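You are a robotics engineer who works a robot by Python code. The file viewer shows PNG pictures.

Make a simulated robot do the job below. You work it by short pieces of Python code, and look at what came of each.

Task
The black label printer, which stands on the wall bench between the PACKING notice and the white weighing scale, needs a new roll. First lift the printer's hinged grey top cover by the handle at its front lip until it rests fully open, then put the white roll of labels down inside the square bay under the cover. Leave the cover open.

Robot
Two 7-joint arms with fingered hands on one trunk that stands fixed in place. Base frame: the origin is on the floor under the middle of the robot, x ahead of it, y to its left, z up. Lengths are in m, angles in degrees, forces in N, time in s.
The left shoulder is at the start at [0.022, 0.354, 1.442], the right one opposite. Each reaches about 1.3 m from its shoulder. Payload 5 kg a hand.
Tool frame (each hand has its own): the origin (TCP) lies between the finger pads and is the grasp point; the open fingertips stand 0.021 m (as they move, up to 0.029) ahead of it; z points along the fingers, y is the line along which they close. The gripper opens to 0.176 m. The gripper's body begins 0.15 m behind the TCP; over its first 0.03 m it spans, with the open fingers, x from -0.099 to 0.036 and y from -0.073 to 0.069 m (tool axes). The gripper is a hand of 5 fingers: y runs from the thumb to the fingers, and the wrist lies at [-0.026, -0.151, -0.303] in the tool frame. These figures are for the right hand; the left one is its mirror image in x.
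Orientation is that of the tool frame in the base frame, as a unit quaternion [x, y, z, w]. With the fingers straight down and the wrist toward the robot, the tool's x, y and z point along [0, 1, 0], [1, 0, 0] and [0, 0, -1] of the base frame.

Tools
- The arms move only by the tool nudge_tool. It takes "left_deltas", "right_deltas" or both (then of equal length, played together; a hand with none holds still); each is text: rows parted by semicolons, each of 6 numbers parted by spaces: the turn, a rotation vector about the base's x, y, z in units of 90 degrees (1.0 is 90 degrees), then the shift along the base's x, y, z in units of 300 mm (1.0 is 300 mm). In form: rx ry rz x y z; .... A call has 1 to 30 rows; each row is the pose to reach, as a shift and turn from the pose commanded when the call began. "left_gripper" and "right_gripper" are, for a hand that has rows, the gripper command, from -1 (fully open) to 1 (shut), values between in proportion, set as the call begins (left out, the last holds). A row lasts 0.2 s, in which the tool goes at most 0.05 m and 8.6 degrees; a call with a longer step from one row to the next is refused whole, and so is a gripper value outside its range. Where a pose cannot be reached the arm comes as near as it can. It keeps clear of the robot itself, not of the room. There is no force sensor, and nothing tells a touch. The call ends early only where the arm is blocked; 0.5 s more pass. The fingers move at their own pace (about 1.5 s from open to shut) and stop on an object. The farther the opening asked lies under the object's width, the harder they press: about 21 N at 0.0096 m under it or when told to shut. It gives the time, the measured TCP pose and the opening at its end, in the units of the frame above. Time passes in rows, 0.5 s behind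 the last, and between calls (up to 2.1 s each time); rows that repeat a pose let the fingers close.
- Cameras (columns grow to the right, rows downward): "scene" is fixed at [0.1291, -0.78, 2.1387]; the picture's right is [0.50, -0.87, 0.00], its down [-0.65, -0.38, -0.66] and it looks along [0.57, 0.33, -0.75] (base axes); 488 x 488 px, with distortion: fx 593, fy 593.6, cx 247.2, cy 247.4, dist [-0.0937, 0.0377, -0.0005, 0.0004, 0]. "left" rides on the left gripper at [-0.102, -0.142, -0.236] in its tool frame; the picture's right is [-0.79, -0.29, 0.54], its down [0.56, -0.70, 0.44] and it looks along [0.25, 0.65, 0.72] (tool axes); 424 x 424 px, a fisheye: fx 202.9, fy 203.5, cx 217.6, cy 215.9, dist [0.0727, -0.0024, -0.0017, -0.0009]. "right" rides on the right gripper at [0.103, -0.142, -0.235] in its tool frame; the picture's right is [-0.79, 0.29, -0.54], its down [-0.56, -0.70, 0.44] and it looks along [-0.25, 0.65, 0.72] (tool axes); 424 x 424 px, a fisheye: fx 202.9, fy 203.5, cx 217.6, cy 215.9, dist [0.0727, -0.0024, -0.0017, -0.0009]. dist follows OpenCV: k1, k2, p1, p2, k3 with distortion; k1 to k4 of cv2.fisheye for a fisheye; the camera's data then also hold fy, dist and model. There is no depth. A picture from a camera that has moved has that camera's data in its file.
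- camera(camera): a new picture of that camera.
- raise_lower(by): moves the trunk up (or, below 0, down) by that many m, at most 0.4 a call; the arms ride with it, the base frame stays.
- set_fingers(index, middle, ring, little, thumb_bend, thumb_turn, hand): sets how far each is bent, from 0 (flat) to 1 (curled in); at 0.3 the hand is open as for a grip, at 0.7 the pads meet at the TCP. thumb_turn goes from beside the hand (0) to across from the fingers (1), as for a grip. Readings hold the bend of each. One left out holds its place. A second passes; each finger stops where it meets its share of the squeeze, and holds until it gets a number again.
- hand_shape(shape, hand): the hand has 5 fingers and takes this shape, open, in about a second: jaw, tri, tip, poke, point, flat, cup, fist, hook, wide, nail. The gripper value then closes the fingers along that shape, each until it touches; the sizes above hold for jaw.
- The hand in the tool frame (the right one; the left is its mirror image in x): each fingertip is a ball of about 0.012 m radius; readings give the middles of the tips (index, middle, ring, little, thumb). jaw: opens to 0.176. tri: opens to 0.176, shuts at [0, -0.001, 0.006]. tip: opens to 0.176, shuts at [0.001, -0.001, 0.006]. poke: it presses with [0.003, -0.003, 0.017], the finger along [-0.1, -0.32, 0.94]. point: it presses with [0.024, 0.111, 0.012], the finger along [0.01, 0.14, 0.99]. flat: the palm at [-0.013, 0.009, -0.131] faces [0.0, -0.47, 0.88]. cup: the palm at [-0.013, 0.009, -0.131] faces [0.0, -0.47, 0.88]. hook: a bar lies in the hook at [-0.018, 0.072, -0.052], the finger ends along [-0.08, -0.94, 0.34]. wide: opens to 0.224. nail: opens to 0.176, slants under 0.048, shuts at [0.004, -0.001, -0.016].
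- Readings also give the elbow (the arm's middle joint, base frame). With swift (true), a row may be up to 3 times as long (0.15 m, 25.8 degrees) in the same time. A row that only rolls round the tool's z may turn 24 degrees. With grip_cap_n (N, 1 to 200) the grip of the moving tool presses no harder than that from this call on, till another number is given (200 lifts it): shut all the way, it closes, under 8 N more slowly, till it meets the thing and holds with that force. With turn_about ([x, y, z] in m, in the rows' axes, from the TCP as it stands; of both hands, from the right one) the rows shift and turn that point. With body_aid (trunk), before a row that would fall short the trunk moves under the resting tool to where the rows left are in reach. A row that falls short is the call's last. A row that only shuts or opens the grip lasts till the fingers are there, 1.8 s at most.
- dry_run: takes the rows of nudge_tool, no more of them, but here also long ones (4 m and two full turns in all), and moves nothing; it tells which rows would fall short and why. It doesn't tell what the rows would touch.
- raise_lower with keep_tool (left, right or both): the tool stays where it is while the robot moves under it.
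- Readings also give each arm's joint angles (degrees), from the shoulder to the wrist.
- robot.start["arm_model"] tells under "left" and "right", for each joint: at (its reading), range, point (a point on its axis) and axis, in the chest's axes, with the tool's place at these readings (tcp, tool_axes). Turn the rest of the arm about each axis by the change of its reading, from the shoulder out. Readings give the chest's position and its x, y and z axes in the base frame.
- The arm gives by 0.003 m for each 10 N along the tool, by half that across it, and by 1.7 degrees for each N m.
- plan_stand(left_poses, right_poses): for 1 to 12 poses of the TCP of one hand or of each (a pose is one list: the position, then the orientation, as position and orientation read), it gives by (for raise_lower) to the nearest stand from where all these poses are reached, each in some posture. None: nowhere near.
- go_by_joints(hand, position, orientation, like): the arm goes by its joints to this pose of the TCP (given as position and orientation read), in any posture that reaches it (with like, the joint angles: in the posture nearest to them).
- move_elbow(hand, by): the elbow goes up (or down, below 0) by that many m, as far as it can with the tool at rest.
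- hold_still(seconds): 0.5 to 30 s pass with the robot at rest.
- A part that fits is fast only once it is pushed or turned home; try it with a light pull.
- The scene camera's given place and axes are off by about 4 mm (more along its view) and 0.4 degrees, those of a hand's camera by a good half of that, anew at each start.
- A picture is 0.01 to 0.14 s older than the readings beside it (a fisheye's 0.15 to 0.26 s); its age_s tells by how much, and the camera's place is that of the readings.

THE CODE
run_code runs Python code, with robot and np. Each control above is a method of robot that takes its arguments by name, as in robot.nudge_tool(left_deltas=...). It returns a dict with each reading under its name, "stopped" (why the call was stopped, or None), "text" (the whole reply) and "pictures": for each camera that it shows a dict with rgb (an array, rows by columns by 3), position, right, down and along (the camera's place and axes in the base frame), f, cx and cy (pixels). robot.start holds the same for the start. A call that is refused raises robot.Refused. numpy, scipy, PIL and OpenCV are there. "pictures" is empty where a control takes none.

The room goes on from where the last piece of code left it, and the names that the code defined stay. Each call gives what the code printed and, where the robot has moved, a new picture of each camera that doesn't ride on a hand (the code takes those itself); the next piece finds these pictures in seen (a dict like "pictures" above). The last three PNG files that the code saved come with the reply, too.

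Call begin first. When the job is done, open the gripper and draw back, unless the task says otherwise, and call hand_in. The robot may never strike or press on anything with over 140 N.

Request:
begin()

```text
The code runs in /workdir/runs/start0.
time: 0.0
left_position: [0.8643, -0.0329, 1.2511]
left_orientation: [0.706, 0.708, 0.0, -0.001]
left_width: 0.1756
left_shape: jaw
left_bend: [0.3, 0.3, 0.3, 0.3, 0.3, 0.97]
left_fingertips: [[-0.0109, 0.1, 0.0057], [0.0191, 0.0998, 0.0073], [0.0484, 0.1013, -0.0007], [0.0749, 0.0974, -0.0324], [0.0, -0.1012, 0.0049]]
left_joint angles: [76.5, 3.8, -55.1, 82.7, 33.3, -102.1, 55.2]
left_elbow: [0.5123, 0.3582, 1.34]
right_position: [0.4699, -0.6723, 1.2788]
right_orientation: [0.708, 0.706, -0.002, 0.001]
right_width: 0.1756
right_shape: jaw
right_bend: [0.3, 0.3, 0.3, 0.3, 0.3, 0.97]
right_fingertips: [[0.0112, 0.0996, 0.0051], [-0.0186, 0.0998, 0.0071], [-0.0474, 0.101, -0.0007], [-0.0749, 0.0981, -0.0323], [0.0, -0.1014, 0.004]]
right_joint angles: [-3.8, 61.1, 49.6, 131.6, 76.1, -106.6, 18.6]
right_elbow: [0.0308, -0.8047, 1.2219]
trunk travel left (down, up): [-0.6, 0.201]
chest position: [0.0235, 0.0002, 1.4416]
chest axes: [[0.9997, 0.0003, -0.0235], [-0.0003, 1.0, 0.0001], [0.0235, -0.0001, 0.9997]]
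at 0 s; pictures: scene
```

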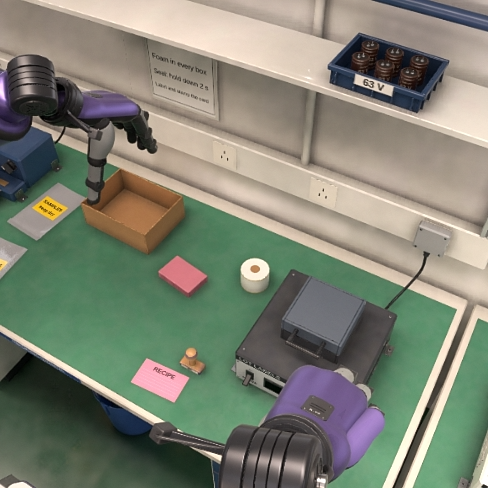

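```python
from PIL import Image
import cv2
def save(p,name,scale=2):
    im=Image.fromarray(p['rgb']); im=im.resize((im.width*scale,im.height*scale),Image.LANCZOS); im.save(name)
print(robot.start.keys())
print(robot.start['arm_model'])
S0=robot.start['pictures']['scene']
print({k:v for k,v in S0.items() if k!='rgb'})
L=robot.camera(camera='left')['pictures']['left']
R=robot.camera(camera='right')['pictures']['right']
print({k:v for k,v in L.items() if k!='rgb'})
print({k:v for k,v in R.items() if k!='rgb'})
save(L,'l.png');save(R,'r.png')
Image.fromarray(S0['rgb'][230:450,200:420]).resize((1100,1100),Image.BICUBIC).save('s.png')
```

```text
dict_keys(['stopped', 'text', 'time', 'left_position', 'left_orientation', 'left_width', 'left_shape', 'left_bend', 'left_fingertips', 'left_joint angles', 'left_elbow', 'right_position', 'right_orientation', 'right_width', 'right_shape', 'right_bend', 'right_fingertips', 'right_joint angles', 'right_elbow', 'trunk travel left (down, up)', 'chest position', 'chest axes', 'pictures', 'arm_model'])
{'left': {'at': [76.52, 3.82, -55.09, 82.68, 33.27, -102.07, 55.23], 'range': [[-66.0, 170.0], [-23.0, 147.0], [-147.0, 147.0], [2.0, 144.0], [-164.0, 164.0], [-115.0, 115.0], [-172.0, 172.0]], 'point': [[-0.0008, 0.2685, 0.0002], [-0.0008, 0.3542, 0.0002], [0.145, 0.3642, -0.0325], [0.4918, 0.3574, -0.0889], [0.5709, 0.2453, -0.0236], [0.6653, -0.0064, 0.1375], [0.7, -0.0063, 0.0949]], 'axis': [[0.0, -1.0, 0.0001], [0.2192, 0.0001, 0.9757], [-0.9735, -0.0666, 0.2187], [-0.1425, -0.571, -0.8085], [-0.3013, 0.8031, -0.5141], [-0.6364, -0.5708, -0.5188], [-0.6315, -0.0008, 0.7754]], 'slides': [False, False, False, False, False, False, False], 'tcp': [0.8273, -0.0324, -0.1593], 'tool_axes': [[-0.0011, 1.0, 0.0001], [0.9993, 0.001, 0.0377], [0.0377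, 0.0002, -0.9993]]}, 'right': {'at': [-3.82, 61.11, 49.64, 131.59, 76.09, -106.6, 18.6], 'range': [[-66.0, 170.0], [-23.0, 147.0], [-147.0, 147.0], [2.0, 144.0], [-164.0, 164.0], [-115.0, 115.0], [-172.0, 172.0]], 'point': [[-0.0008, -0.2683, 0.0003], [-0.0008, -0.354, 0.0003], [-0.0045, -0.4851, -0.072], [0.0117, -0.8046, -0.2173], [0.1053, -0.7926, -0.0982], [0.2702, -0.6967, 0.1504], [0.3049, -0.6969, 0.1077]], 'axis': [[0.0, -1.0, 0.0001], [-0.9986, 0.0, 0.0522], [-0.0252, -0.8756, -0.4824], [-0.7313, -0.3128, 0.606], [0.5265, 0.3059, 0.7932], [0.2451, -0.948, 0.2029], [0.6298, -0.0035, -0.7768]], 'slides': [False, False, False, False, False, False, False], 'tcp': [0.4317, -0.6716, -0.1468], 'tool_axes': [[0.0028, 1.0, -0.0022], [0.9994, -0.0027, 0.0355], [0.0355, -0.0023, -0.9994]]}}
{'position': array([ 0.1291, -0.78  ,  2.1387]), 'right': array([ 0.497 , -0.8678,  0.    ]), 'down': array([-0.6549, -0.3751, -0.6561]), 'along': array([ 0.5693,  0.3261, -0.7547]), 'f': 593.0, 'cx': 247.2, 'cy': 247.4, 'fy': 593.6, 'dist': array([-0.0937,  0.0377, -0.0005,  0.0004,  0.    ]), 'model': 'radial', 'age_s': 0.032}
{'position': array([ 0.7233, -0.1336,  1.4874]), 'right': array([-0.2864, -0.7913, -0.5402]), 'down': array([-0.7029,  0.5568, -0.4427]), 'along': array([ 0.651 ,  0.2529, -0.7157]), 'f': 202.9, 'cx': 217.6, 'cy': 215.9, 'fy': 203.5, 'dist': array([ 0.0727, -0.0024, -0.0017, -0.0009]), 'model': 'fisheye', 'age_s': 0.219}
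{'position': array([ 0.3276, -0.5689,  1.5136]), 'right': array([ 0.286 , -0.7912,  0.5404]), 'down': array([-0.7052, -0.5557, -0.4404]), 'along': array([ 0.6488, -0.2551, -0.7169]), 'f': 202.9, 'cx': 217.6, 'cy': 215.9, 'fy': 203.5, 'dist': array([ 0.0727, -0.0024, -0.0017, -0.0009]), 'model': 'fisheye', 'age_s': 0.188}
at 0 s; pictures: l.png, r.png, s.png
```

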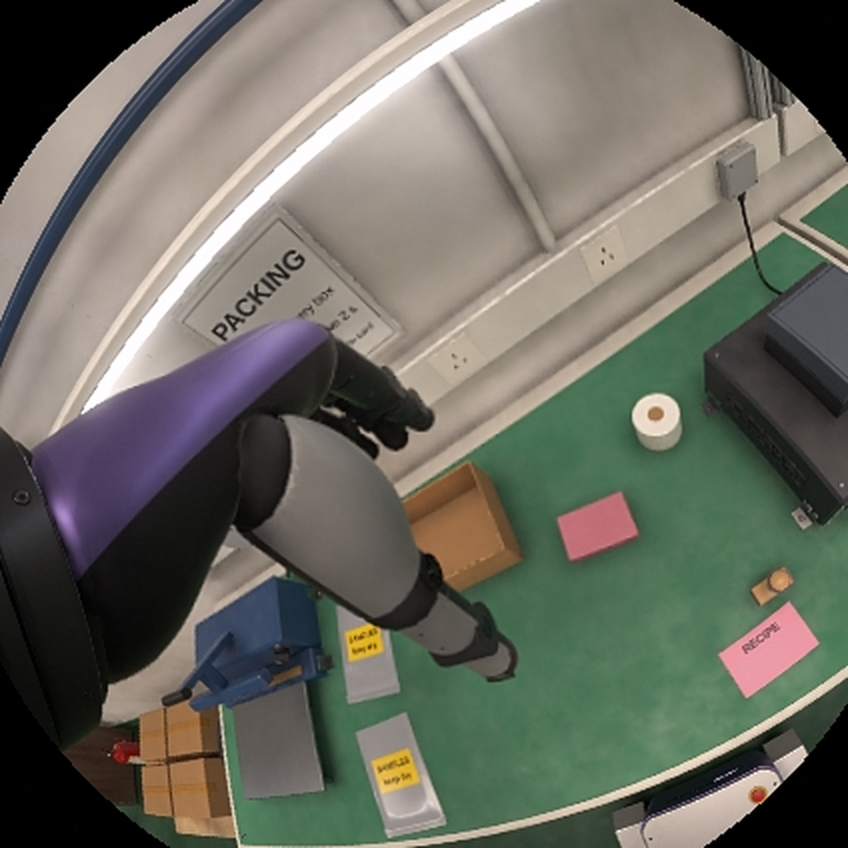

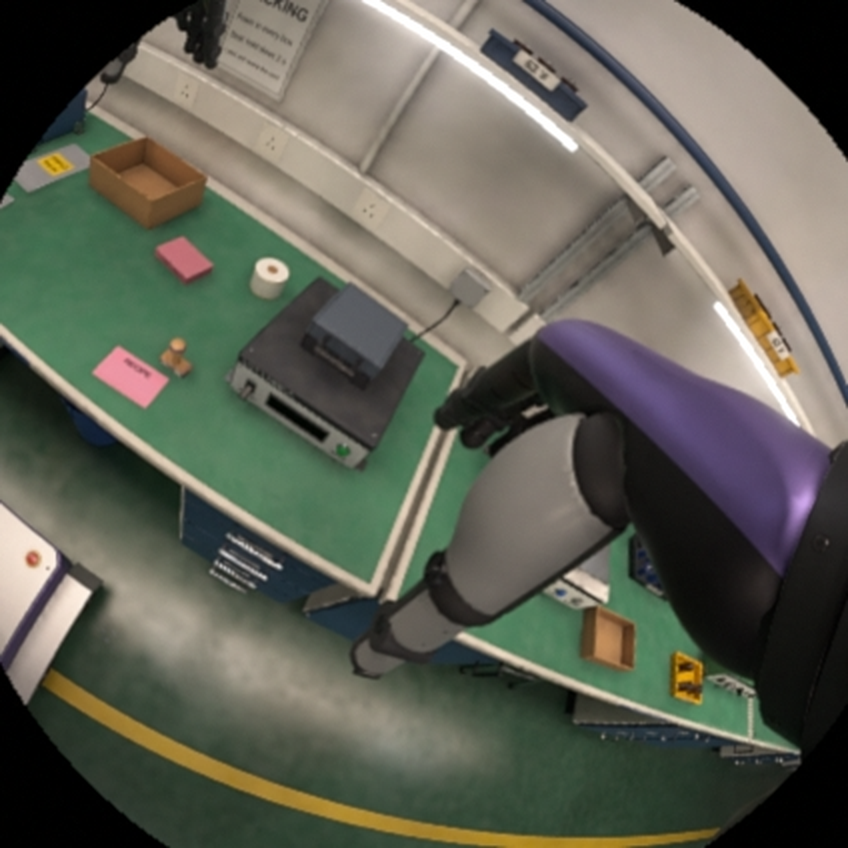

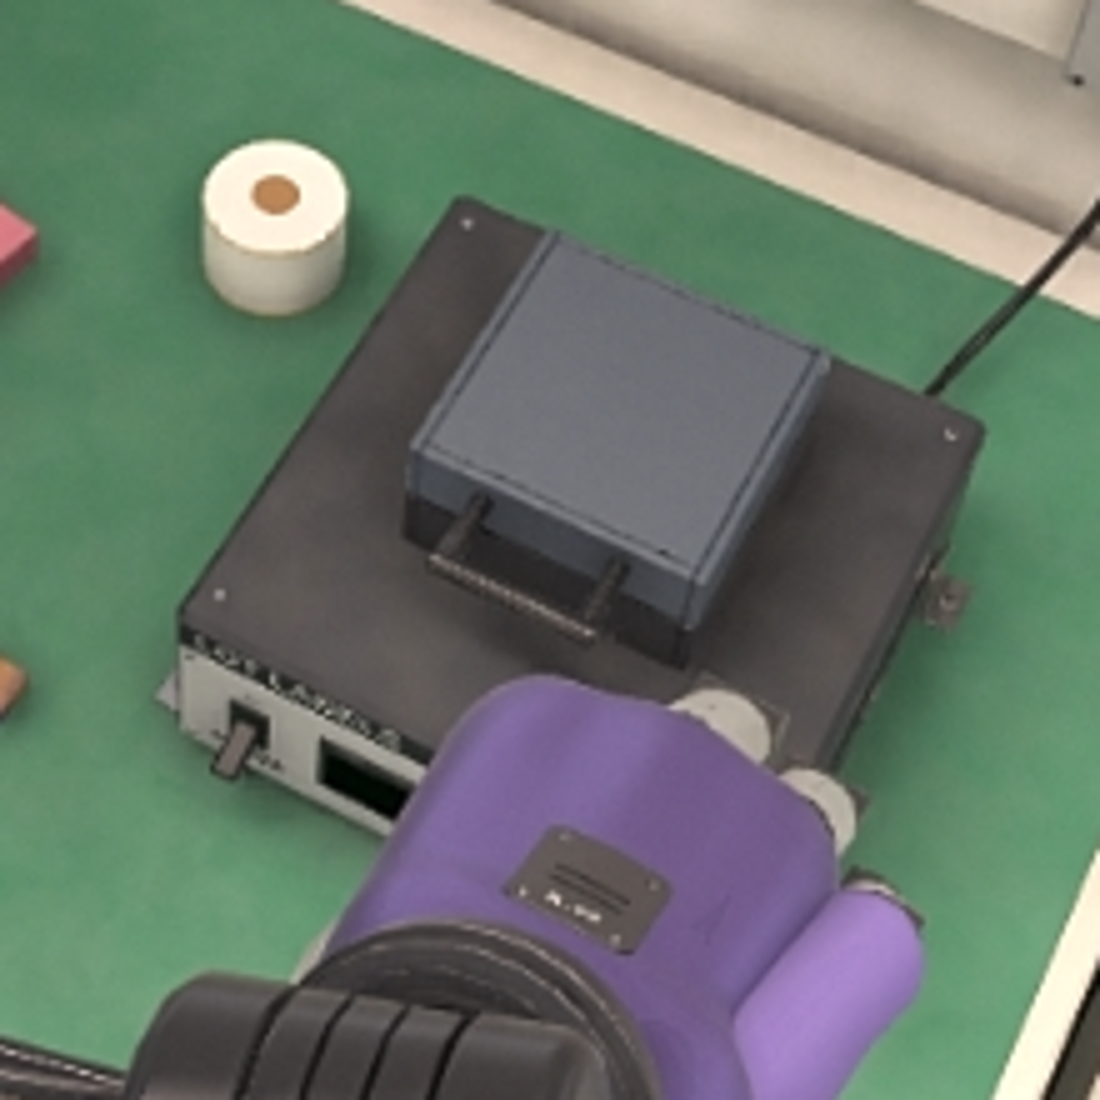

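```python
from scipy.spatial.transform import Rotation as Rot
def Kof(p): return np.array([[p['f'],0,p['cx']],[0,p['fy'],p['cy']],[0,0,1.]])
def Rof(p): return np.array([p['right'],p['down'],p['along']])
def ray(p,uv):
    a=np.array(uv,float).reshape(1,1,2)
    if p['model']=='fisheye': n=cv2.fisheye.undistortPoints(a,Kof(p),np.array(p['dist'],float)).ravel()
    else: n=cv2.undistortPoints(a,Kof(p),np.array(p['dist'],float)).ravel()
    d=Rof(p).T@np.array([n[0],n[1],1]); return np.array(p['position']),d/np.linalg.norm(d)
def proj(p,X):
    X=np.atleast_2d(np.array(X,float)); c=(X-p['position'])@Rof(p).T
    if p['model']=='fisheye':
        r=np.hypot(c[:,0],c[:,1]); th=np.arctan2(r,c[:,2]); k=p['dist']
        td=th*(1+k[0]*th**2+k[1]*th**4+k[2]*th**6+k[3]*th**8)
        return np.stack([p['cx']+p['f']*td*c[:,0]/r,p['cy']+p['fy']*td*c[:,1]/r],1)
    return cv2.projectPoints(c.reshape(-1,1,3),np.zeros(3),np.zeros(3),Kof(p),np.array(p['dist'],float))[0].reshape(-1,2)
def tri(*obs):
    A=np.zeros((3,3));b=np.zeros(3)
    for p,uv in obs:
        o,d=ray(p,uv);M=np.eye(3)-np.outer(d,d);A+=M;b+=M@o
    X=np.linalg.solve(A,b)
    return X.round(4),[float(np.linalg.norm(proj(p,X)[0]-uv).round(1)) for p,uv in obs]
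def onz(p,uv,z):
    o,d=ray(p,uv);return (o+d*(z-o[2])/d[2]).round(4)
def crop(p,x0,y0,w,name,h=None,sc=None,pts=None,gamma=1.0):
    h=h or w; sc=sc or max(1,1000//max(w,h))
    a=p['rgb'][y0:y0+h,x0:x0+w]
    a=(255*(a/255.)**gamma).astype(np.uint8)
    im=np.array(Image.fromarray(a).resize((a.shape[1]*sc,a.shape[0]*sc),Image.BICUBIC))
    if pts is not None:
        for q in proj(p,pts):
            cv2.circle(im,(int((q[0]-x0+.5)*sc),int((q[1]-y0+.5)*sc)),3,(255,0,0),-1)
    Image.fromarray(im).save(name)
    print(name,'origin',x0,y0,'scale',sc)
def U(x,y,x0,y0,sc): return np.array([x0+(x+.5)/sc-.5,y0+(y+.5)/sc-.5])
print(tri((S0,U(276,194,200,230,5)),(L,U(655,413,0,0,2)),(R,U(272,270,0,0,2))))
crop(R,105,115,125,'r.png',gamma=.7)
crop(L,299,115,125,'l.png',h=160,gamma=.7)
```

```text
(array([ 1.0437, -0.2814,  0.8562]), [1.1, 1.2, 0.5])
r.png origin 105 115 scale 8
l.png origin 299 115 scale 6
at 0 s; pictures: r.png, l.png
```

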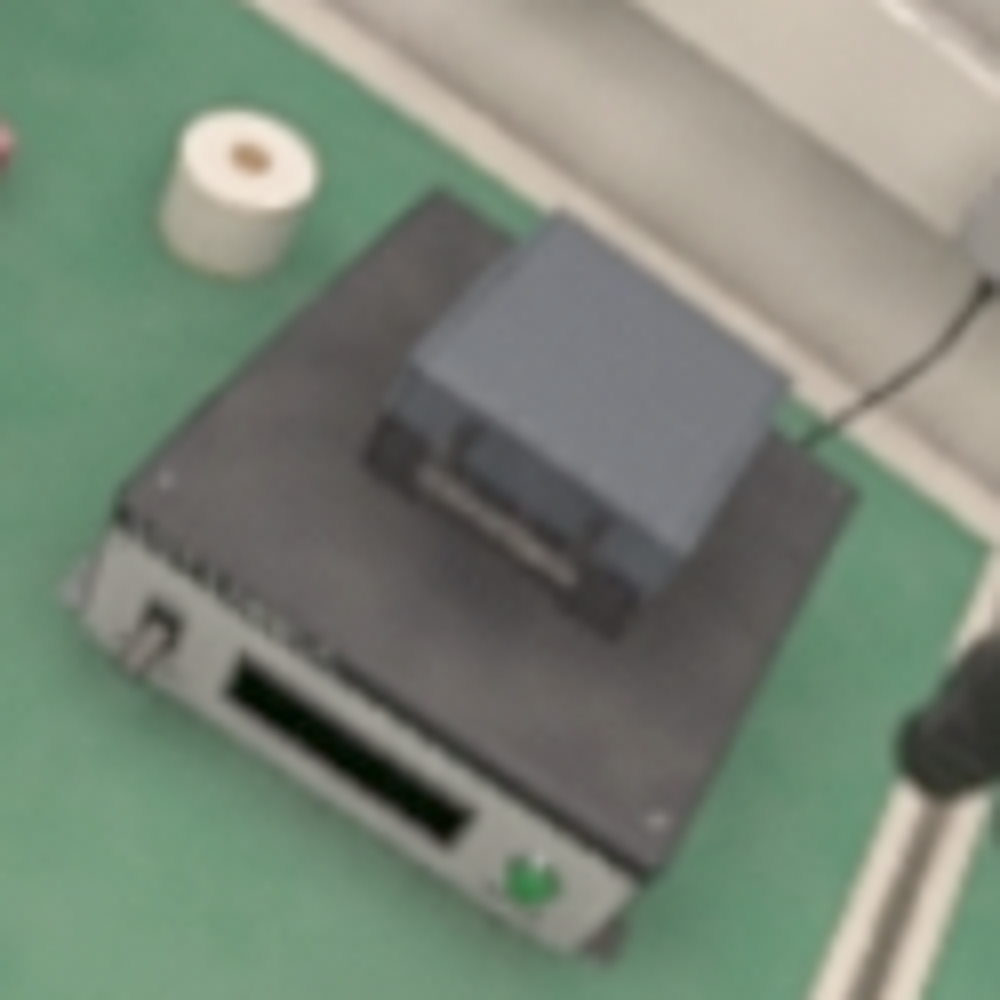

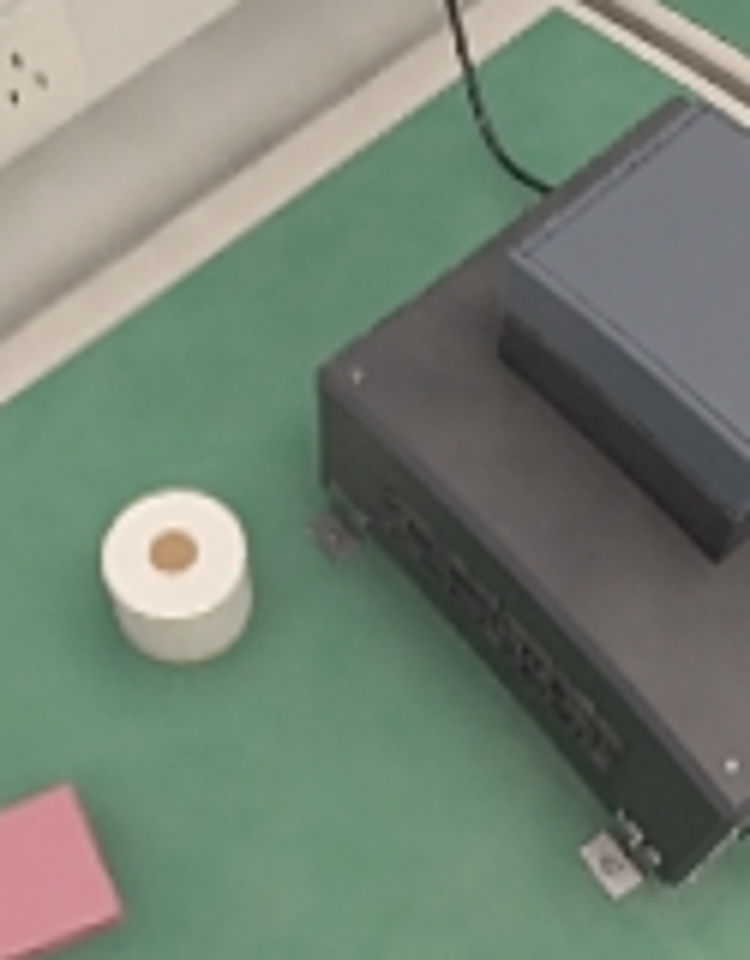

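```python
s=lambda x,y:(S0,U(x,y,200,230,5)); r=lambda x,y:(R,U(x,y,105,115,8)); l=lambda x,y:(L,U(x,y,299,115,6))
print('screw FL',tri(s(219,595),r(166,479),l(731,766)))
print('screw BL',tri(s(467,222),l(356,375)))
print('cover BL',tri(s(553,231),r(559,208),l(511,252)))
print('cover FL',tri(s(412,447),r(413,358)))
print('cover FR',tri(s(699,585),r(684,553)))
print('cover BR',tri(s(830,357),r(791,381)))
print('bay FL bottom',tri(s(405,535),r(364,462),l(720,563)))
print('bay FR bottom',tri(s(686,668),r(615,640)))
print('handle L',tri(s(432,562),r(420,478)))
print('handle R',tri(s(594,636),r(575,583)))
print('body BR',tri(s(986,428),r(860,492)))
print('body BL',tri(s(458,196),r(440,186),l(320,370)))
print('card',tri((S0,(146.5,358)),(L,U(790,601,0,0,2)),(R,U(114,347,0,0,2))))
```

```text
screw FL (array([ 0.7684, -0.4037,  0.9243]), [1.3, 0.6, 0.8])
screw BL (array([ 1.0307, -0.404 ,  0.9213]), [1.1, 1.0])
cover BL (array([ 0.9876, -0.4657,  1.002 ]), [1.5, 0.7, 1.4])
cover FL (array([ 0.8335, -0.4666,  1.0089]), [0.9, 0.6])
cover FR (array([ 0.8333, -0.6111,  1.0071]), [1.1, 0.7])
cover BR (array([ 0.9834, -0.6116,  1.0007]), [1.6, 0.9])
bay FL bottom (array([ 0.8395, -0.4658,  0.9277]), [1.1, 0.5, 0.4])
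bay FR bottom (array([ 0.8407, -0.612 ,  0.9247]), [1.2, 0.7])
handle L (array([ 0.7906, -0.5005,  0.9966]), [0.7, 0.5])
handle R (array([ 0.7947, -0.5795,  0.9933]), [1.0, 0.6])
body BR (array([ 1.0421, -0.6851,  0.9204]), [1.5, 0.8])
body BL (array([ 1.044 , -0.3911,  0.9223]), [1.4, 0.3, 1.3])
card (array([ 0.6513, -0.2328,  0.9139]), [10.4, 23.2, 9.5])
at 0 s; pictures: none, as the robot has not moved
```

```python
print('63V',tri((S0,(373,86)),(R,U(535,70,0,0,2))))
print('socket',tri((S0,(323,191)),(R,U(370,208,0,0,2)),(L,U(604,257,0,0,2))))
print('card',tri((S0,(146.5,358)),(L,U(719,656,0,0,2)),(R,U(114,347,0,0,2))))
print('card',tri((S0,(189,377)),(L,U(790,601,0,0,2)),(R,U(168,376,0,0,2))))
print('box',tri((S0,(432,237)),(L,U(738,170,0,0,2)),(R,U(470,287,0,0,2))))
st=dict(robot.start)
cmd={h:[np.array(st[h+'_position']),Rot.from_quat(st[h+'_orientation'])] for h in('left','right')}
def upd(r):
    global st
    st=r
    if r.get('stopped'): print('STOPPED',r['stopped'])
    return r
def sync(h): cmd[h]=[np.array(st[h+'_position']),Rot.from_quat(st[h+'_orientation'])]
def show(h):
    e=(Rot.from_quat(st[h+'_orientation'])*cmd[h][1].inv()).as_rotvec(degrees=True)
    print(h,'t',st['time'],'pos',st[h+'_position'],'err',(np.array(st[h+'_position'])-cmd[h][0]).round(4),e.round(1),'w',st[h+'_width'],'q',st[h+'_joint angles'],'elb',st[h+'_elbow'])
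def rows(h,poses):
    p0,R0=cmd[h]
    return '; '.join(' '.join('%.5f'%v for v in np.r_[(Rr*R0.inv()).as_rotvec(degrees=True)/90,(np.array(p)-p0)/.3]) for p,Rr in poses)
def line(h,p,Rr=None,v=.03,w=6):
    p0,R0=cmd[h]; p=np.array(p,float); Rr=R0 if Rr is None else Rr
    rv=(Rr*R0.inv()).as_rotvec()
    n=int(max(1,np.ceil(np.linalg.norm(p-p0)/v),np.ceil(np.degrees(np.linalg.norm(rv))/w)))
    return [(p0+(p-p0)*i/n,Rot.from_rotvec(rv*i/n)*R0) for i in range(1,n+1)]
def play(h,poses,g=None,**kw):
    for i in range(0,len(poses),30):
        ch=poses[i:i+30]; a={h+'_deltas':rows(h,ch)}
        if g is not None: a[h+'_gripper']=g
        r=upd(robot.nudge_tool(**a,**kw))
        cmd[h]=[np.array(ch[-1][0],float),ch[-1][1]]
        if r.get('stopped'):
            show(h);print(r['text']); sync(h); return False
    show(h); return True
def move(h,p,Rr=None,v=.03,w=6,g=None,**kw): return play(h,line(h,p,Rr,v,w),g,**kw)
def grip(h,g,n=1,**kw): return play(h,[tuple(cmd[h])]*n,g,**kw)
def dry(h,poses): print(robot.dry_run(**{h+'_deltas':rows(h,poses)})['text'])
def cam(c): return robot.camera(camera=c)['pictures'][c]
DOWN=Rot.from_matrix(np.array([[0,1,0],[1,0,0],[0,0,-1.]]).T)
def ori(pitch=0,yaw=0,roll=0):
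    # pitch: fingers tilt from straight down toward forward
    return Rot.from_euler('z',yaw,degrees=True)*Rot.from_euler('x',roll,degrees=True)*Rot.from_euler('y',-pitch,degrees=True)*DOWN
print(ori(45).as_matrix().round(2))
r_=upd(robot.hand_shape(shape='tip',hand='right')); print(r_['text'])
```

```text
63V (array([ 1.0878, -0.5049,  1.4958]), [1.5, 0.9])
socket (array([ 1.2608, -0.3697,  1.0137]), [1.0, 0.5, 0.1])
card (array([ 0.6791, -0.1606,  0.8009]), [1.4, 0.4, 1.2])
card (array([ 0.69  , -0.2883,  0.8083]), [2.0, 0.4, 1.2])
box (array([ 1.2441, -0.6876,  1.0176]), [1.1, 0.7, 0.5])
[[ 0.    0.71  0.71]
 [ 1.    0.    0.  ]
 [ 0.    0.71 -0.71]]
time: 0.9
left_position: [0.8635, -0.0314, 1.251]
left_orientation: [0.706, 0.708, -0.001, -0.001]
left_width: 0.1756
left_shape: jaw
left_bend: [0.3, 0.3, 0.3, 0.3, 0.3, 0.97]
left_fingertips: [[-0.0109, 0.1, 0.0057], [0.0191, 0.0998, 0.0073], [0.0484, 0.1013, -0.0007], [0.0749, 0.0974, -0.0324], [0.0, -0.1012, 0.0049]]
left_joint angles: [76.5, 3.9, -55.1, 82.7, 33.3, -102.1, 55.2]
left_elbow: [0.5105, 0.3583, 1.342]
right_position: [0.4685, -0.6721, 1.278]
right_orientation: [0.709, 0.705, -0.004, 0.001]
right_width: 0.1684
right_shape: tip
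right_bend: [0.3, 0.9, 0.94, 0.92, 0.31, 0.97]
right_fingertips: [[0.0003, 0.1003, 0.0045], [-0.0159, -0.0069, -0.0751], [-0.0439, -0.0131, -0.0937], [-0.0642, -0.0177, -0.0983], [0.0, -0.1014, 0.004]]
right_joint angles: [-3.9, 61.1, 49.6, 131.7, 75.9, -106.7, 18.7]
right_elbow: [0.0286, -0.8054, 1.2224]
trunk travel left (down, up): [-0.6, 0.201]
chest position: [0.0232, 0.0003, 1.4417]
chest axes: [[0.9997, 0.0003, -0.0233], [-0.0003, 1.0, 0.0001], [0.0233, 0.0, 0.9997]]
at 1 s; pictures: scene
```

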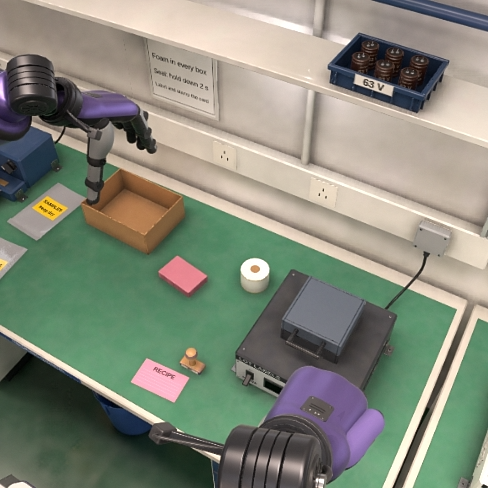

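```python
Rl=ori(0,0,-50); print(Rl.as_matrix().round(2))
P=line('left',[0.88,-0.27,1.06],Rl)
dry('left',P)
```

```text
[[ 0.    1.    0.  ]
 [ 0.64  0.   -0.77]
 [-0.77  0.   -0.64]]
every row is in reach
left fingertips at the last pose, as now bent (base frame): [[0.978, -0.281, 1.065], [0.978, -0.262, 1.042], [0.979, -0.238, 1.024], [0.976, -0.196, 1.024], [0.777, -0.272, 1.058]]
at 3 s; pictures: scene
```

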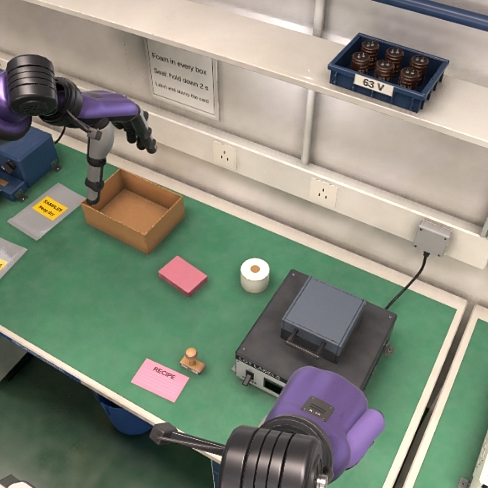

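```python
play('left',P)
L1=cam('left'); save(L1,'l.png')
```

```text
left t 8.4 pos [0.8801, -0.2694, 1.059] err [ 0.0001  0.0006 -0.001 ] [-0.  -0.2  0.4] w 0.1759 q [49.3, -1.3, -49.8, 74.7, 28.8, -48.4, 70.8] elb [0.413, 0.3129, 1.1285]
at 9 s; pictures: scene, l.png
```

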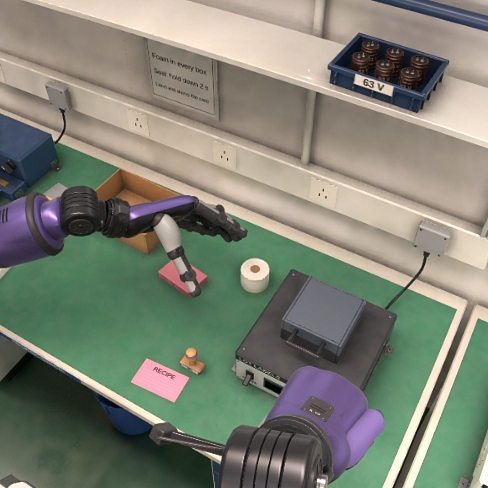

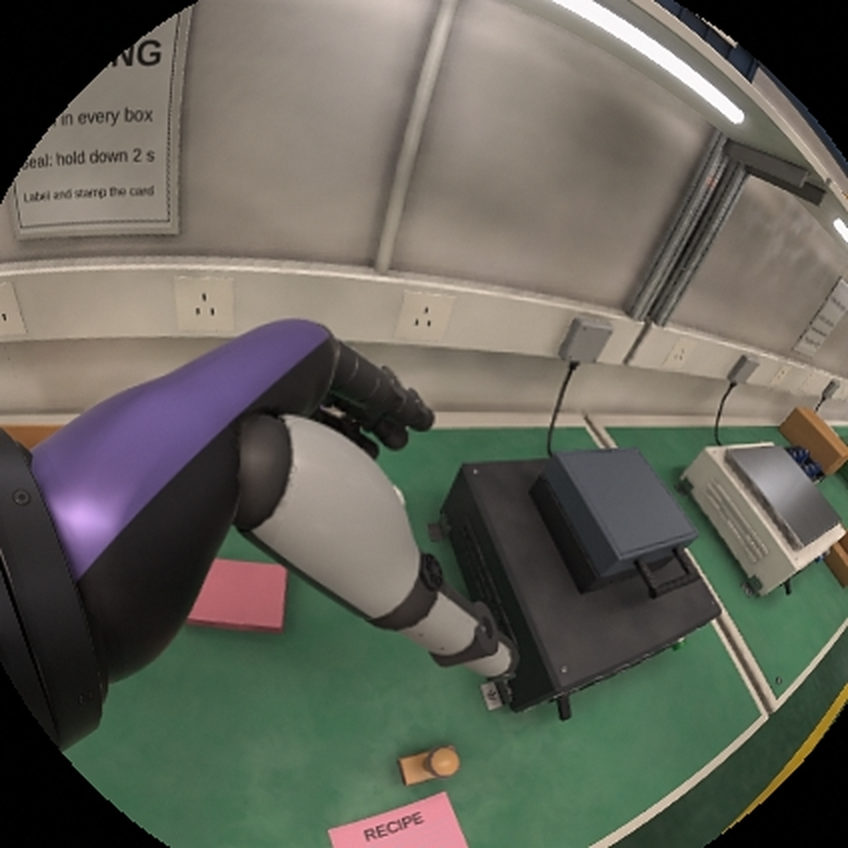

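```python
crop(L1,255,210,110,'l1.png',gamma=.6)
P=line('left',[0.93,-0.40,1.10],Rl)
dry('left',P)
play('left',P)
L2=cam('left'); save(L2,'l.png')
q=proj(L2,[0.88,-0.54,0.98])[0].astype(int)
crop(L2,min(q[0]-80,264),q[1]-70,160,'l2.png',gamma=.6)
```

```text
l1.png origin 255 210 scale 9
every row is in reach
left fingertips at the last pose, as now bent (base frame): [[1.028, -0.411, 1.105], [1.028, -0.392, 1.082], [1.029, -0.368, 1.064], [1.026, -0.326, 1.064], [0.827, -0.402, 1.098]]
left t 12.2 pos [0.9288, -0.4018, 1.0985] err [-0.0012 -0.0018 -0.0015] [-0.1  0.2 -0.2] w 0.1759 q [72.9, -11.8, -78.1, 47.0, 47.6, -31.6, 85.4] elb [0.4814, 0.2184, 1.3065]
l2.png origin 194 232 scale 6
at 12 s; pictures: scene, l1.png, l.png, l2.png
```

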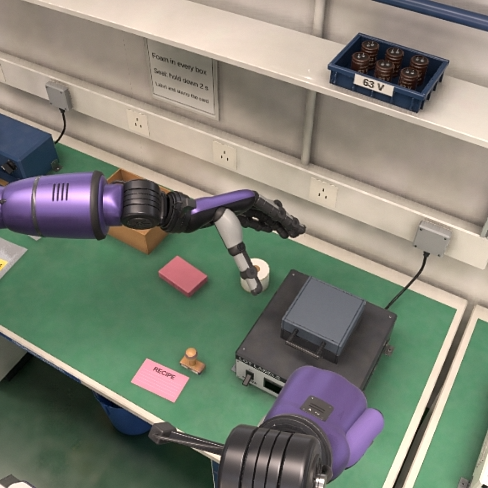

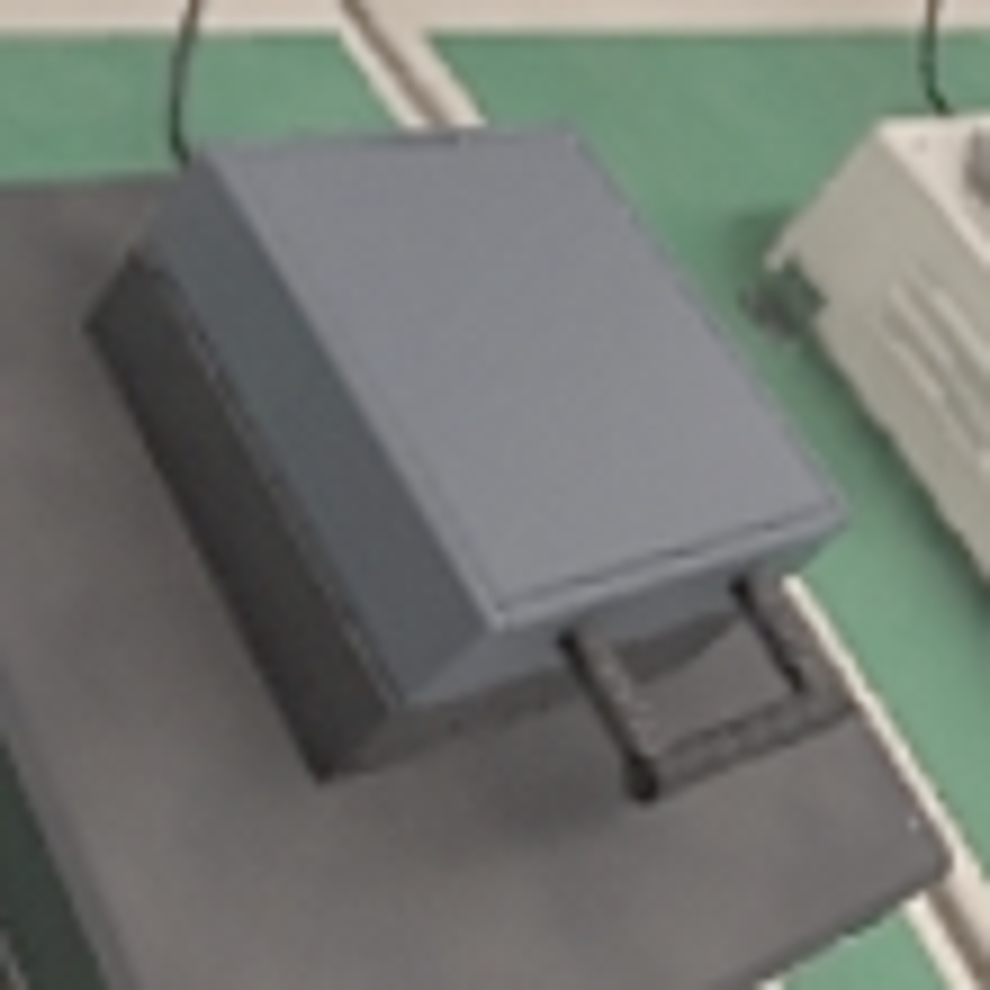

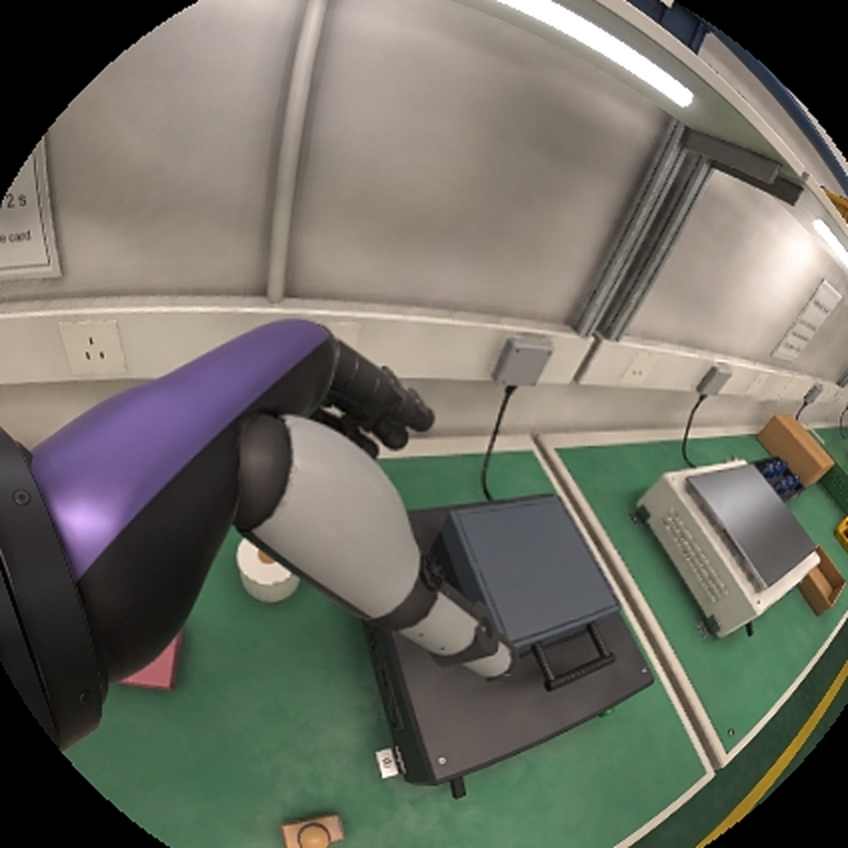

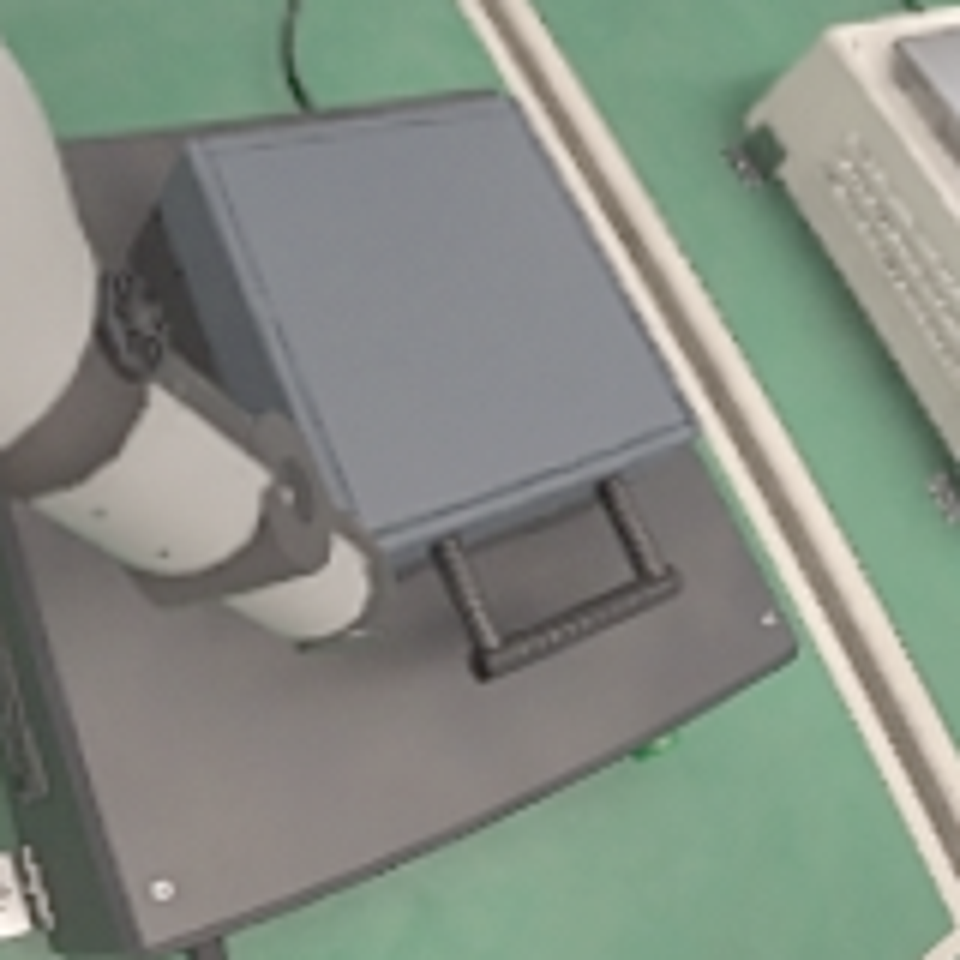

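```python
l1=lambda x,y:(L1,U(x,y,255,210,9)); l2=lambda x,y:(L2,U(x,y,194,232,6))
print('handle L end',tri(s(432,562),r(420,480),l1(640,782),l2(482,666)))
print('handle R end',tri(s(594,636),r(575,583),l1(848,702),l2(677,580)))
print('post L root',tri(s(484,500),l1(572,638),l2(444,546)))
print('post R root',tri(s(622,568),l1(745,585),l2(610,488)))
print('cover BL top',tri(s(553,231),r(559,208),l(511,252),l1(200,153),l2(190,140)))
print('cover FL top',tri(s(412,447),r(413,358),l1(492,630)))
print('cover FR top',tri(s(699,585),r(684,553),l1(848,518),l2(700,430)))
print('cover BR top',tri(s(830,357),r(791,381),l1(575,128),l2(510,98)))
print('cover BL low',tri(l(503,313),l1(135,245),l2(160,205)))
print('cover FL low',tri(s(408,490),l1(398,706),l(740,520)))
print('bay BL bottom',tri(l(498,352),l1(82,322),l2(125,262)))
print('bay FL bottom',tri(s(405,535),r(364,462),l(720,563),l1(320,785)))
print('screw FL',tri(s(219,595),r(166,479),l(731,766),l2(162,889)))
```

```text
handle L end (array([ 0.8016, -0.4987,  0.984 ]), [1.7, 0.3, 1.2, 2.2])
handle R end (array([ 0.8009, -0.5795,  0.9881]), [1.8, 0.5, 1.6, 2.9])
post L root (array([ 0.8416, -0.5043,  0.9835]), [1.0, 1.3, 2.0])
post R root (array([ 0.8409, -0.5755,  0.9833]), [1.4, 1.3, 2.1])
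cover BL top (array([ 0.9919, -0.4646,  0.9991]), [2.2, 0.6, 1.7, 0.8, 3.6])
cover FL top (array([ 0.8405, -0.4647,  1.0011]), [1.3, 0.6, 0.6])
cover FR top (array([ 0.8442, -0.6112,  0.9981]), [2.6, 0.3, 1.5, 3.0])
cover BR top (array([ 0.9923, -0.6111,  0.9973]), [3.2, 0.6, 2.3, 4.1])
cover BL low (array([ 0.9891, -0.4593,  0.9668]), [0.9, 1.1, 1.9])
cover FL low (array([ 0.8416, -0.4661,  0.9623]), [0.9, 1.0, 0.6])
bay BL bottom (array([ 0.9833, -0.4519,  0.942 ]), [1.9, 1.3, 1.9])
bay FL bottom (array([ 0.8406, -0.4654,  0.9259]), [1.1, 0.6, 0.6, 0.6])
screw FL (array([ 0.7709, -0.403 ,  0.9211]), [1.5, 0.7, 1.2, 1.9])
at 12 s; pictures: none, as the robot has not moved
```

```python
rr=robot.camera(camera='left'); L2b=rr['pictures']['left']; print(rr['text'][:200])
print(L2['position'],L2b['position'],L2['along'],L2b['along'])
g1=cv2.cvtColor(L2['rgb'],cv2.COLOR_RGB2GRAY).astype(np.float32)[232:392,250:380]; g2=cv2.cvtColor(L2b['rgb'],cv2.COLOR_RGB2GRAY).astype(np.float32)[232:392,250:380]
print(cv2.phaseCorrelate(g1,g2))
from scipy.optimize import least_squares
name={id(S0):'scene',id(R):'right',id(L):'left',id(L1):'left',id(L2):'left'}
OB={
'hL':[s(432,562),r(420,480),l1(640,782),l2(482,666)],
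'hR':[s(594,636),r(575,583),l1(848,702),l2(677,580)],
'pL':[s(484,500),l1(572,638),l2(444,546)],
'pR':[s(622,568),l1(745,585),l2(610,488)],
'cBL':[s(553,231),r(559,208),l(511,252),l1(200,153),l2(190,140)],
'cFL':[s(412,447),r(413,358),l1(492,630)],
'cFR':[s(699,585),r(684,553),l1(848,518),l2(700,430)],
'cBR':[s(830,357),r(791,381),l1(575,128),l2(510,98)],
'cFLlow':[s(408,490),l1(398,706),l(740,520)],
'bFL':[s(405,535),r(364,462),l(720,563),l1(320,785)],
'sFL':[s(219,595),r(166,479),l(731,766),l2(162,889),(L1,U(564,670,0,0,2))],
'sFR':[r(657,821),l1(912,822),l2(768,618)],
'sBL':[s(467,222),l(356,375),(L1,U(475,471,0,0,2))],
'roll':[(S0,U(276,194,200,230,5)),l(173,551),r(250,158)],
'sock':[(S0,(323,191)),(R,U(370,208,0,0,2)),(L,U(604,257,0,0,2)),(L1,U(424,317,0,0,2))],
'card':[(S0,(146.5,358)),(L,U(719,656,0,0,2)),(R,U(114,347,0,0,2)),(L1,U(329,830,0,0,2))],
}
def corr(p,c):
    q=dict(p); M=Rof(p); q['position']=np.array(p['position'])+M.T@c[3:]
    M2=Rot.from_rotvec(c[:3]).as_matrix()@M; q['right'],q['down'],q['along']=M2; return q
cams=['scene','left','right']
def BA():
    keys=list(OB); x0=np.r_[np.zeros(18),np.concatenate([tri(*OB[k])[0] for k in keys])]
    sig=np.r_[[np.radians(.4)]*3,.004,.004,.006,([np.radians(.3)]*3+[.0025]*3)*2]
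    def f(x):
        res=list(x[:18]/sig)
        for i,k in enumerate(keys):
            for p,uv in OB[k]:
                j=cams.index(name[id(p)]); res+=list((proj(corr(p,x[6*j:6*j+6]),x[18+3*i:21+3*i])[0]-uv)/.6)
        return np.array(res)
    o=least_squares(f,x0,loss='soft_l1',x_scale=.003)
    print('rms',np.sqrt(np.mean(o.fun[18:]**2))*.6)
    C={c:o.x[6*j:6*j+6] for j,c in enumerate(cams)}
    for c in cams: print(c,np.degrees(C[c][:3]).round(2),C[c][3:].round(4))
    X={k:o.x[18+3*i:21+3*i] for i,k in enumerate(keys)}
    for k in keys: print(k,X[k].round(4))
    return C,X
C,X=BA()
```

```text
taken
[ 0.7868 -0.2846  1.3295] [ 0.7879 -0.2851  1.3283] [ 0.6495 -0.3873 -0.6543] [ 0.6499 -0.3887 -0.6531]
((3.9334532535065776, 3.35560521874055), 0.5843920434845818)
rms 0.7567463752625693
scene [-0.12  0.02  0.36] [ 0.0008 -0.0027 -0.0036]
left [-0.01  0.59  0.18] [ 0.0048  0.0006 -0.0005]
right [-0.02 -0.17 -0.03] [ 0.0001 -0.0006  0.0011]
hL [ 0.8028 -0.4989  0.9866]
hR [ 0.8034 -0.5796  0.9886]
pL [ 0.843  -0.5033  0.9871]
pR [ 0.8434 -0.5745  0.9855]
cBL [ 0.9935 -0.4646  1.0002]
cFL [ 0.8424 -0.4651  1.003 ]
cFR [ 0.8466 -0.6111  0.9985]
cBR [ 0.9968 -0.6115  0.9948]
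cFLlow [ 0.8437 -0.4645  0.9649]
bFL [ 0.8434 -0.4652  0.9266]
sFL [ 0.7719 -0.4035  0.9242]
sFR [ 0.7762 -0.6733  0.9188]
sBL [ 1.034  -0.4016  0.9226]
roll [ 1.0471 -0.2802  0.8578]
sock [ 1.2663 -0.3689  1.0133]
card [ 0.681  -0.163   0.8048]
at 14 s; pictures: none, as the robot has not moved
```

```python
crop(L2b,214,232,125,'l2.png',gamma=.6)
def cam(c):
    upd(robot.hold_still(seconds=.8)); return robot.camera(camera=c)['pictures'][c]
```

```text
l2.png origin 214 232 scale 8
at 14 s; pictures: l2.png
```

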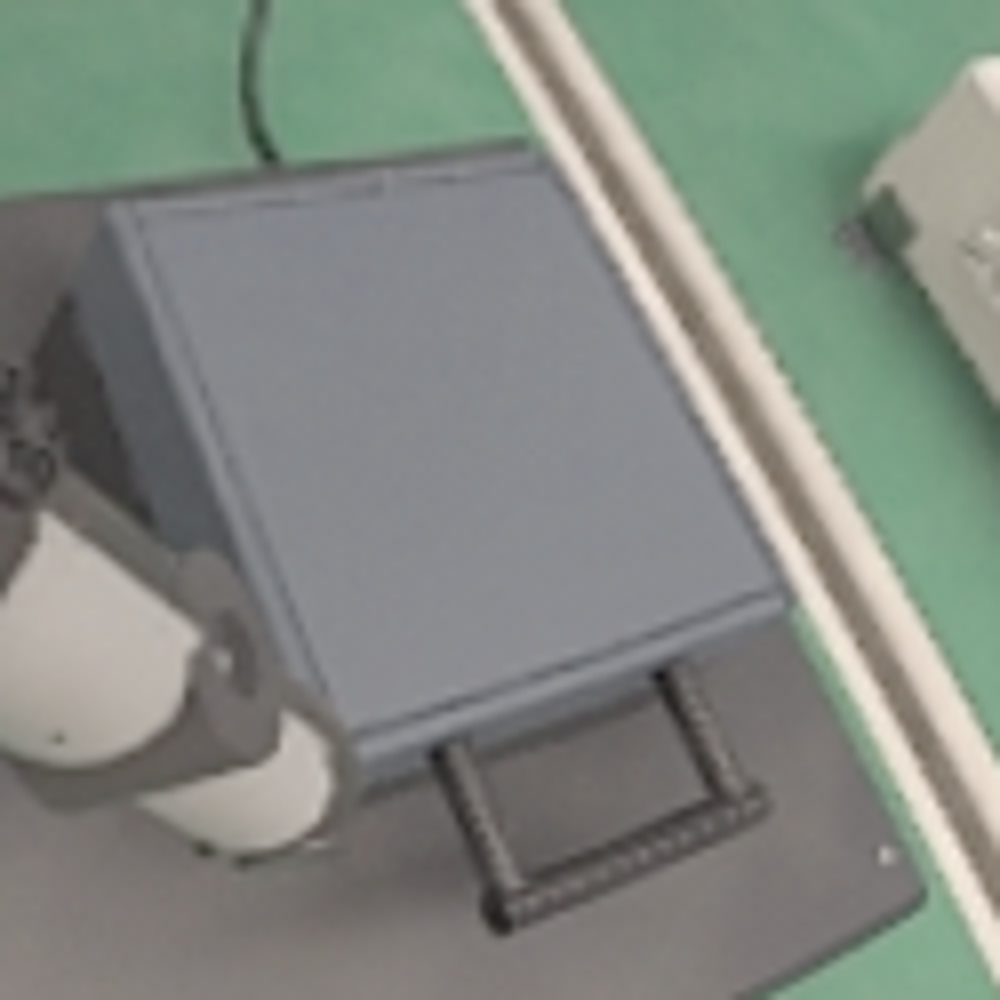

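```python
lb=lambda x,y:(L2b,U(x,y,214,232,8)); name[id(L2b)]='left'
new={'hL':lb(497,914),'hR':lb(765,798),'pL':lb(450,752),'pR':lb(673,673),'cBL':lb(110,208),'cBR':lb(543,152),'cFR':lb(793,603),'sFR':lb(886,854)}
for k in OB:
    OB[k]=[o for o in OB[k] if o[0] is not L2 and o[0] is not L1]
    if k in new: OB[k].append(new[k])
OB['cBLlow']=[l(503,313),lb(68,292)]
C,X=BA()
move('left',[0.88,-0.22,1.06],Rl)
L3=cam('left')
crop(L3,255,200,120,'l3.png',gamma=.6)
```

```text
rms 0.26765828167668043
scene [-0.11  0.13  0.18] [ 0.0002 -0.0016 -0.0013]
left [0.18 0.03 0.01] [0.0012 0.0013 0.0008]
right [-0.01  0.   -0.08] [-0.0008 -0.0003  0.0005]
hL [ 0.798  -0.4965  0.9886]
hR [ 0.7975 -0.5773  0.9926]
pL [ 0.837  -0.5011  0.9904]
pR [ 0.8366 -0.572   0.9891]
cBL [ 0.9875 -0.463   1.0028]
cFL [ 0.8382 -0.4633  1.0056]
cFR [ 0.8395 -0.6083  1.0014]
cBR [ 0.9891 -0.6094  0.9982]
cFLlow [ 0.839  -0.4624  0.9677]
bFL [ 0.8388 -0.4632  0.9297]
sFL [ 0.7678 -0.4016  0.9266]
sFR [ 0.7682 -0.6691  0.9256]
sBL [ 1.0277 -0.4     0.9265]
roll [ 1.0398 -0.2794  0.8624]
sock [ 1.2602 -0.3673  1.0151]
card [ 0.6788 -0.1605  0.8055]
cBLlow [ 0.9916 -0.4668  0.9544]
left t 18.2 pos [0.8811, -0.2199, 1.0616] err [0.0011 0.0001 0.0016] [-0.4 -0.4  0.5] w 0.1759 q [68.4, 13.1, -81.4, 79.3, 36.5, -34.6, 99.9] elb [0.484, 0.4299, 1.2606]
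l3.png origin 255 200 scale 8
at 19 s; pictures: scene, l3.png
```

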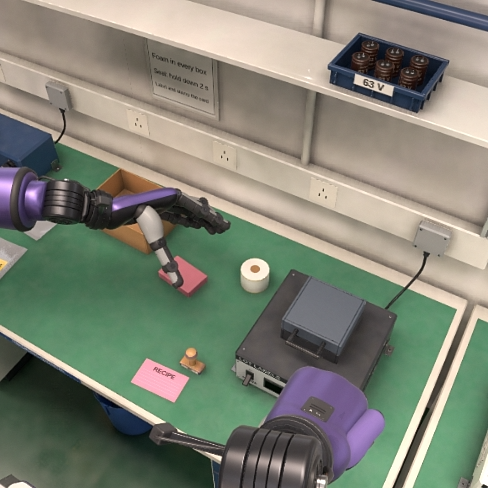

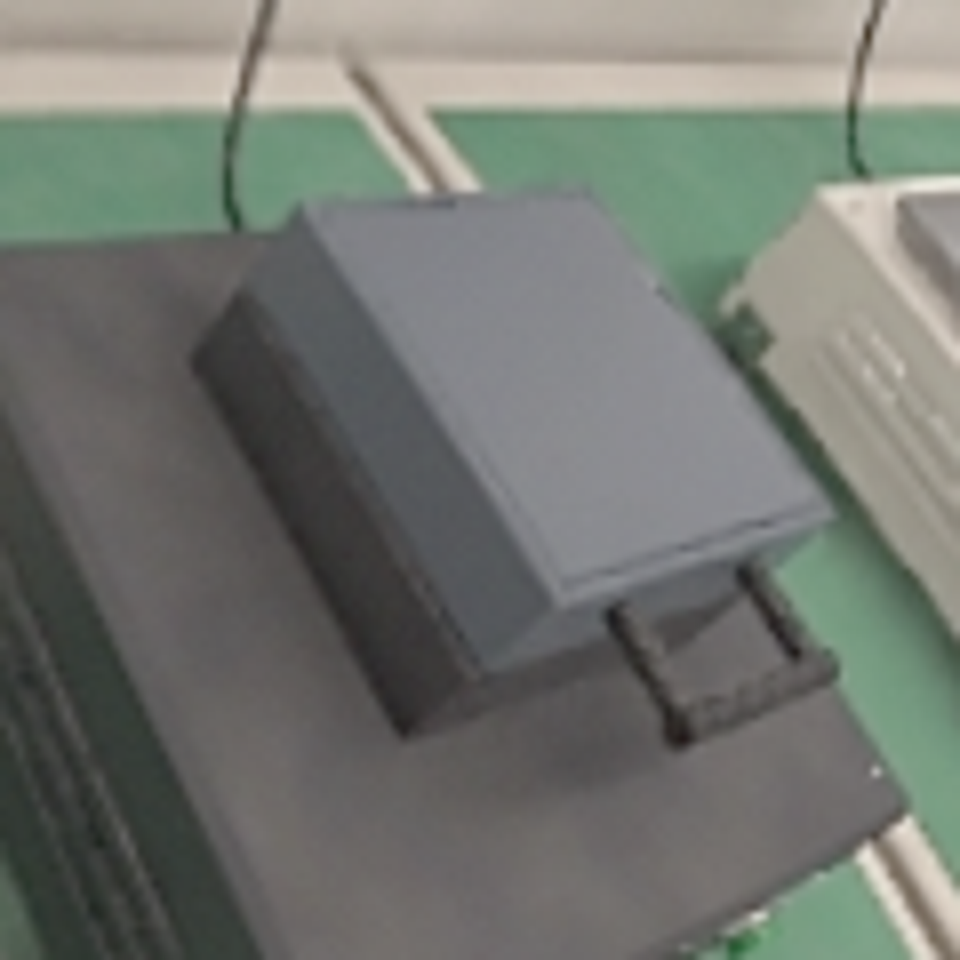

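```python
BAR=np.array([0.798,-0.537,0.989]); HG=np.array([0.990,-0.537,0.967])
def barpos(th,HG_=None,B=None):
    H=HG if HG_ is None else HG_; B=BAR if B is None else B
    return H+Rot.from_euler('y',th,degrees=True).apply(B-H)
def pit(th): return 62-th*0.45
grip('right',0.5); print(st['right_fingertips'],st['right_bend'])
pre=BAR-0.09*ori(62).apply([0,0,1])
P=line('right',pre,ori(62),v=.04,w=7)
arc=[(barpos(t),ori(pit(t))) for t in range(0,121,10)]
print(len(P),[barpos(t).round(3) for t in (45,90,110,120)])
dry('right',P+arc)
```

```text
right t 24.6 pos [0.4676, -0.6726, 1.2772] err [-0.0023 -0.0003 -0.0016] [ 0.2 -0.  -0.1] w 0.0406 q [-3.9, 60.9, 49.9, 131.8, 76.1, -106.8, 18.5] elb [0.0282, -0.8055, 1.2189]
[[-0.0003, 0.0345, 0.0081], [-0.015, -0.0068, -0.0831], [-0.0427, -0.0118, -0.0962], [-0.0642, -0.0146, -0.1085], [-0.0003, -0.0358, 0.0062]] [0.59, 0.93, 0.95, 0.96, 0.61, 1.0]
10 [array([ 0.87 , -0.537,  1.118]), array([ 1.012, -0.537,  1.159]), array([ 1.076, -0.537,  1.14 ]), array([ 1.105, -0.537,  1.122])]
every row is in reach
right fingertips at the last pose, as now bent (base frame): [[1.137, -0.537, 1.119], [1.084, -0.552, 1.203], [1.077, -0.58, 1.216], [1.074, -0.601, 1.227], [1.068, -0.537, 1.111]]
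at 25 s; pictures: scene
```

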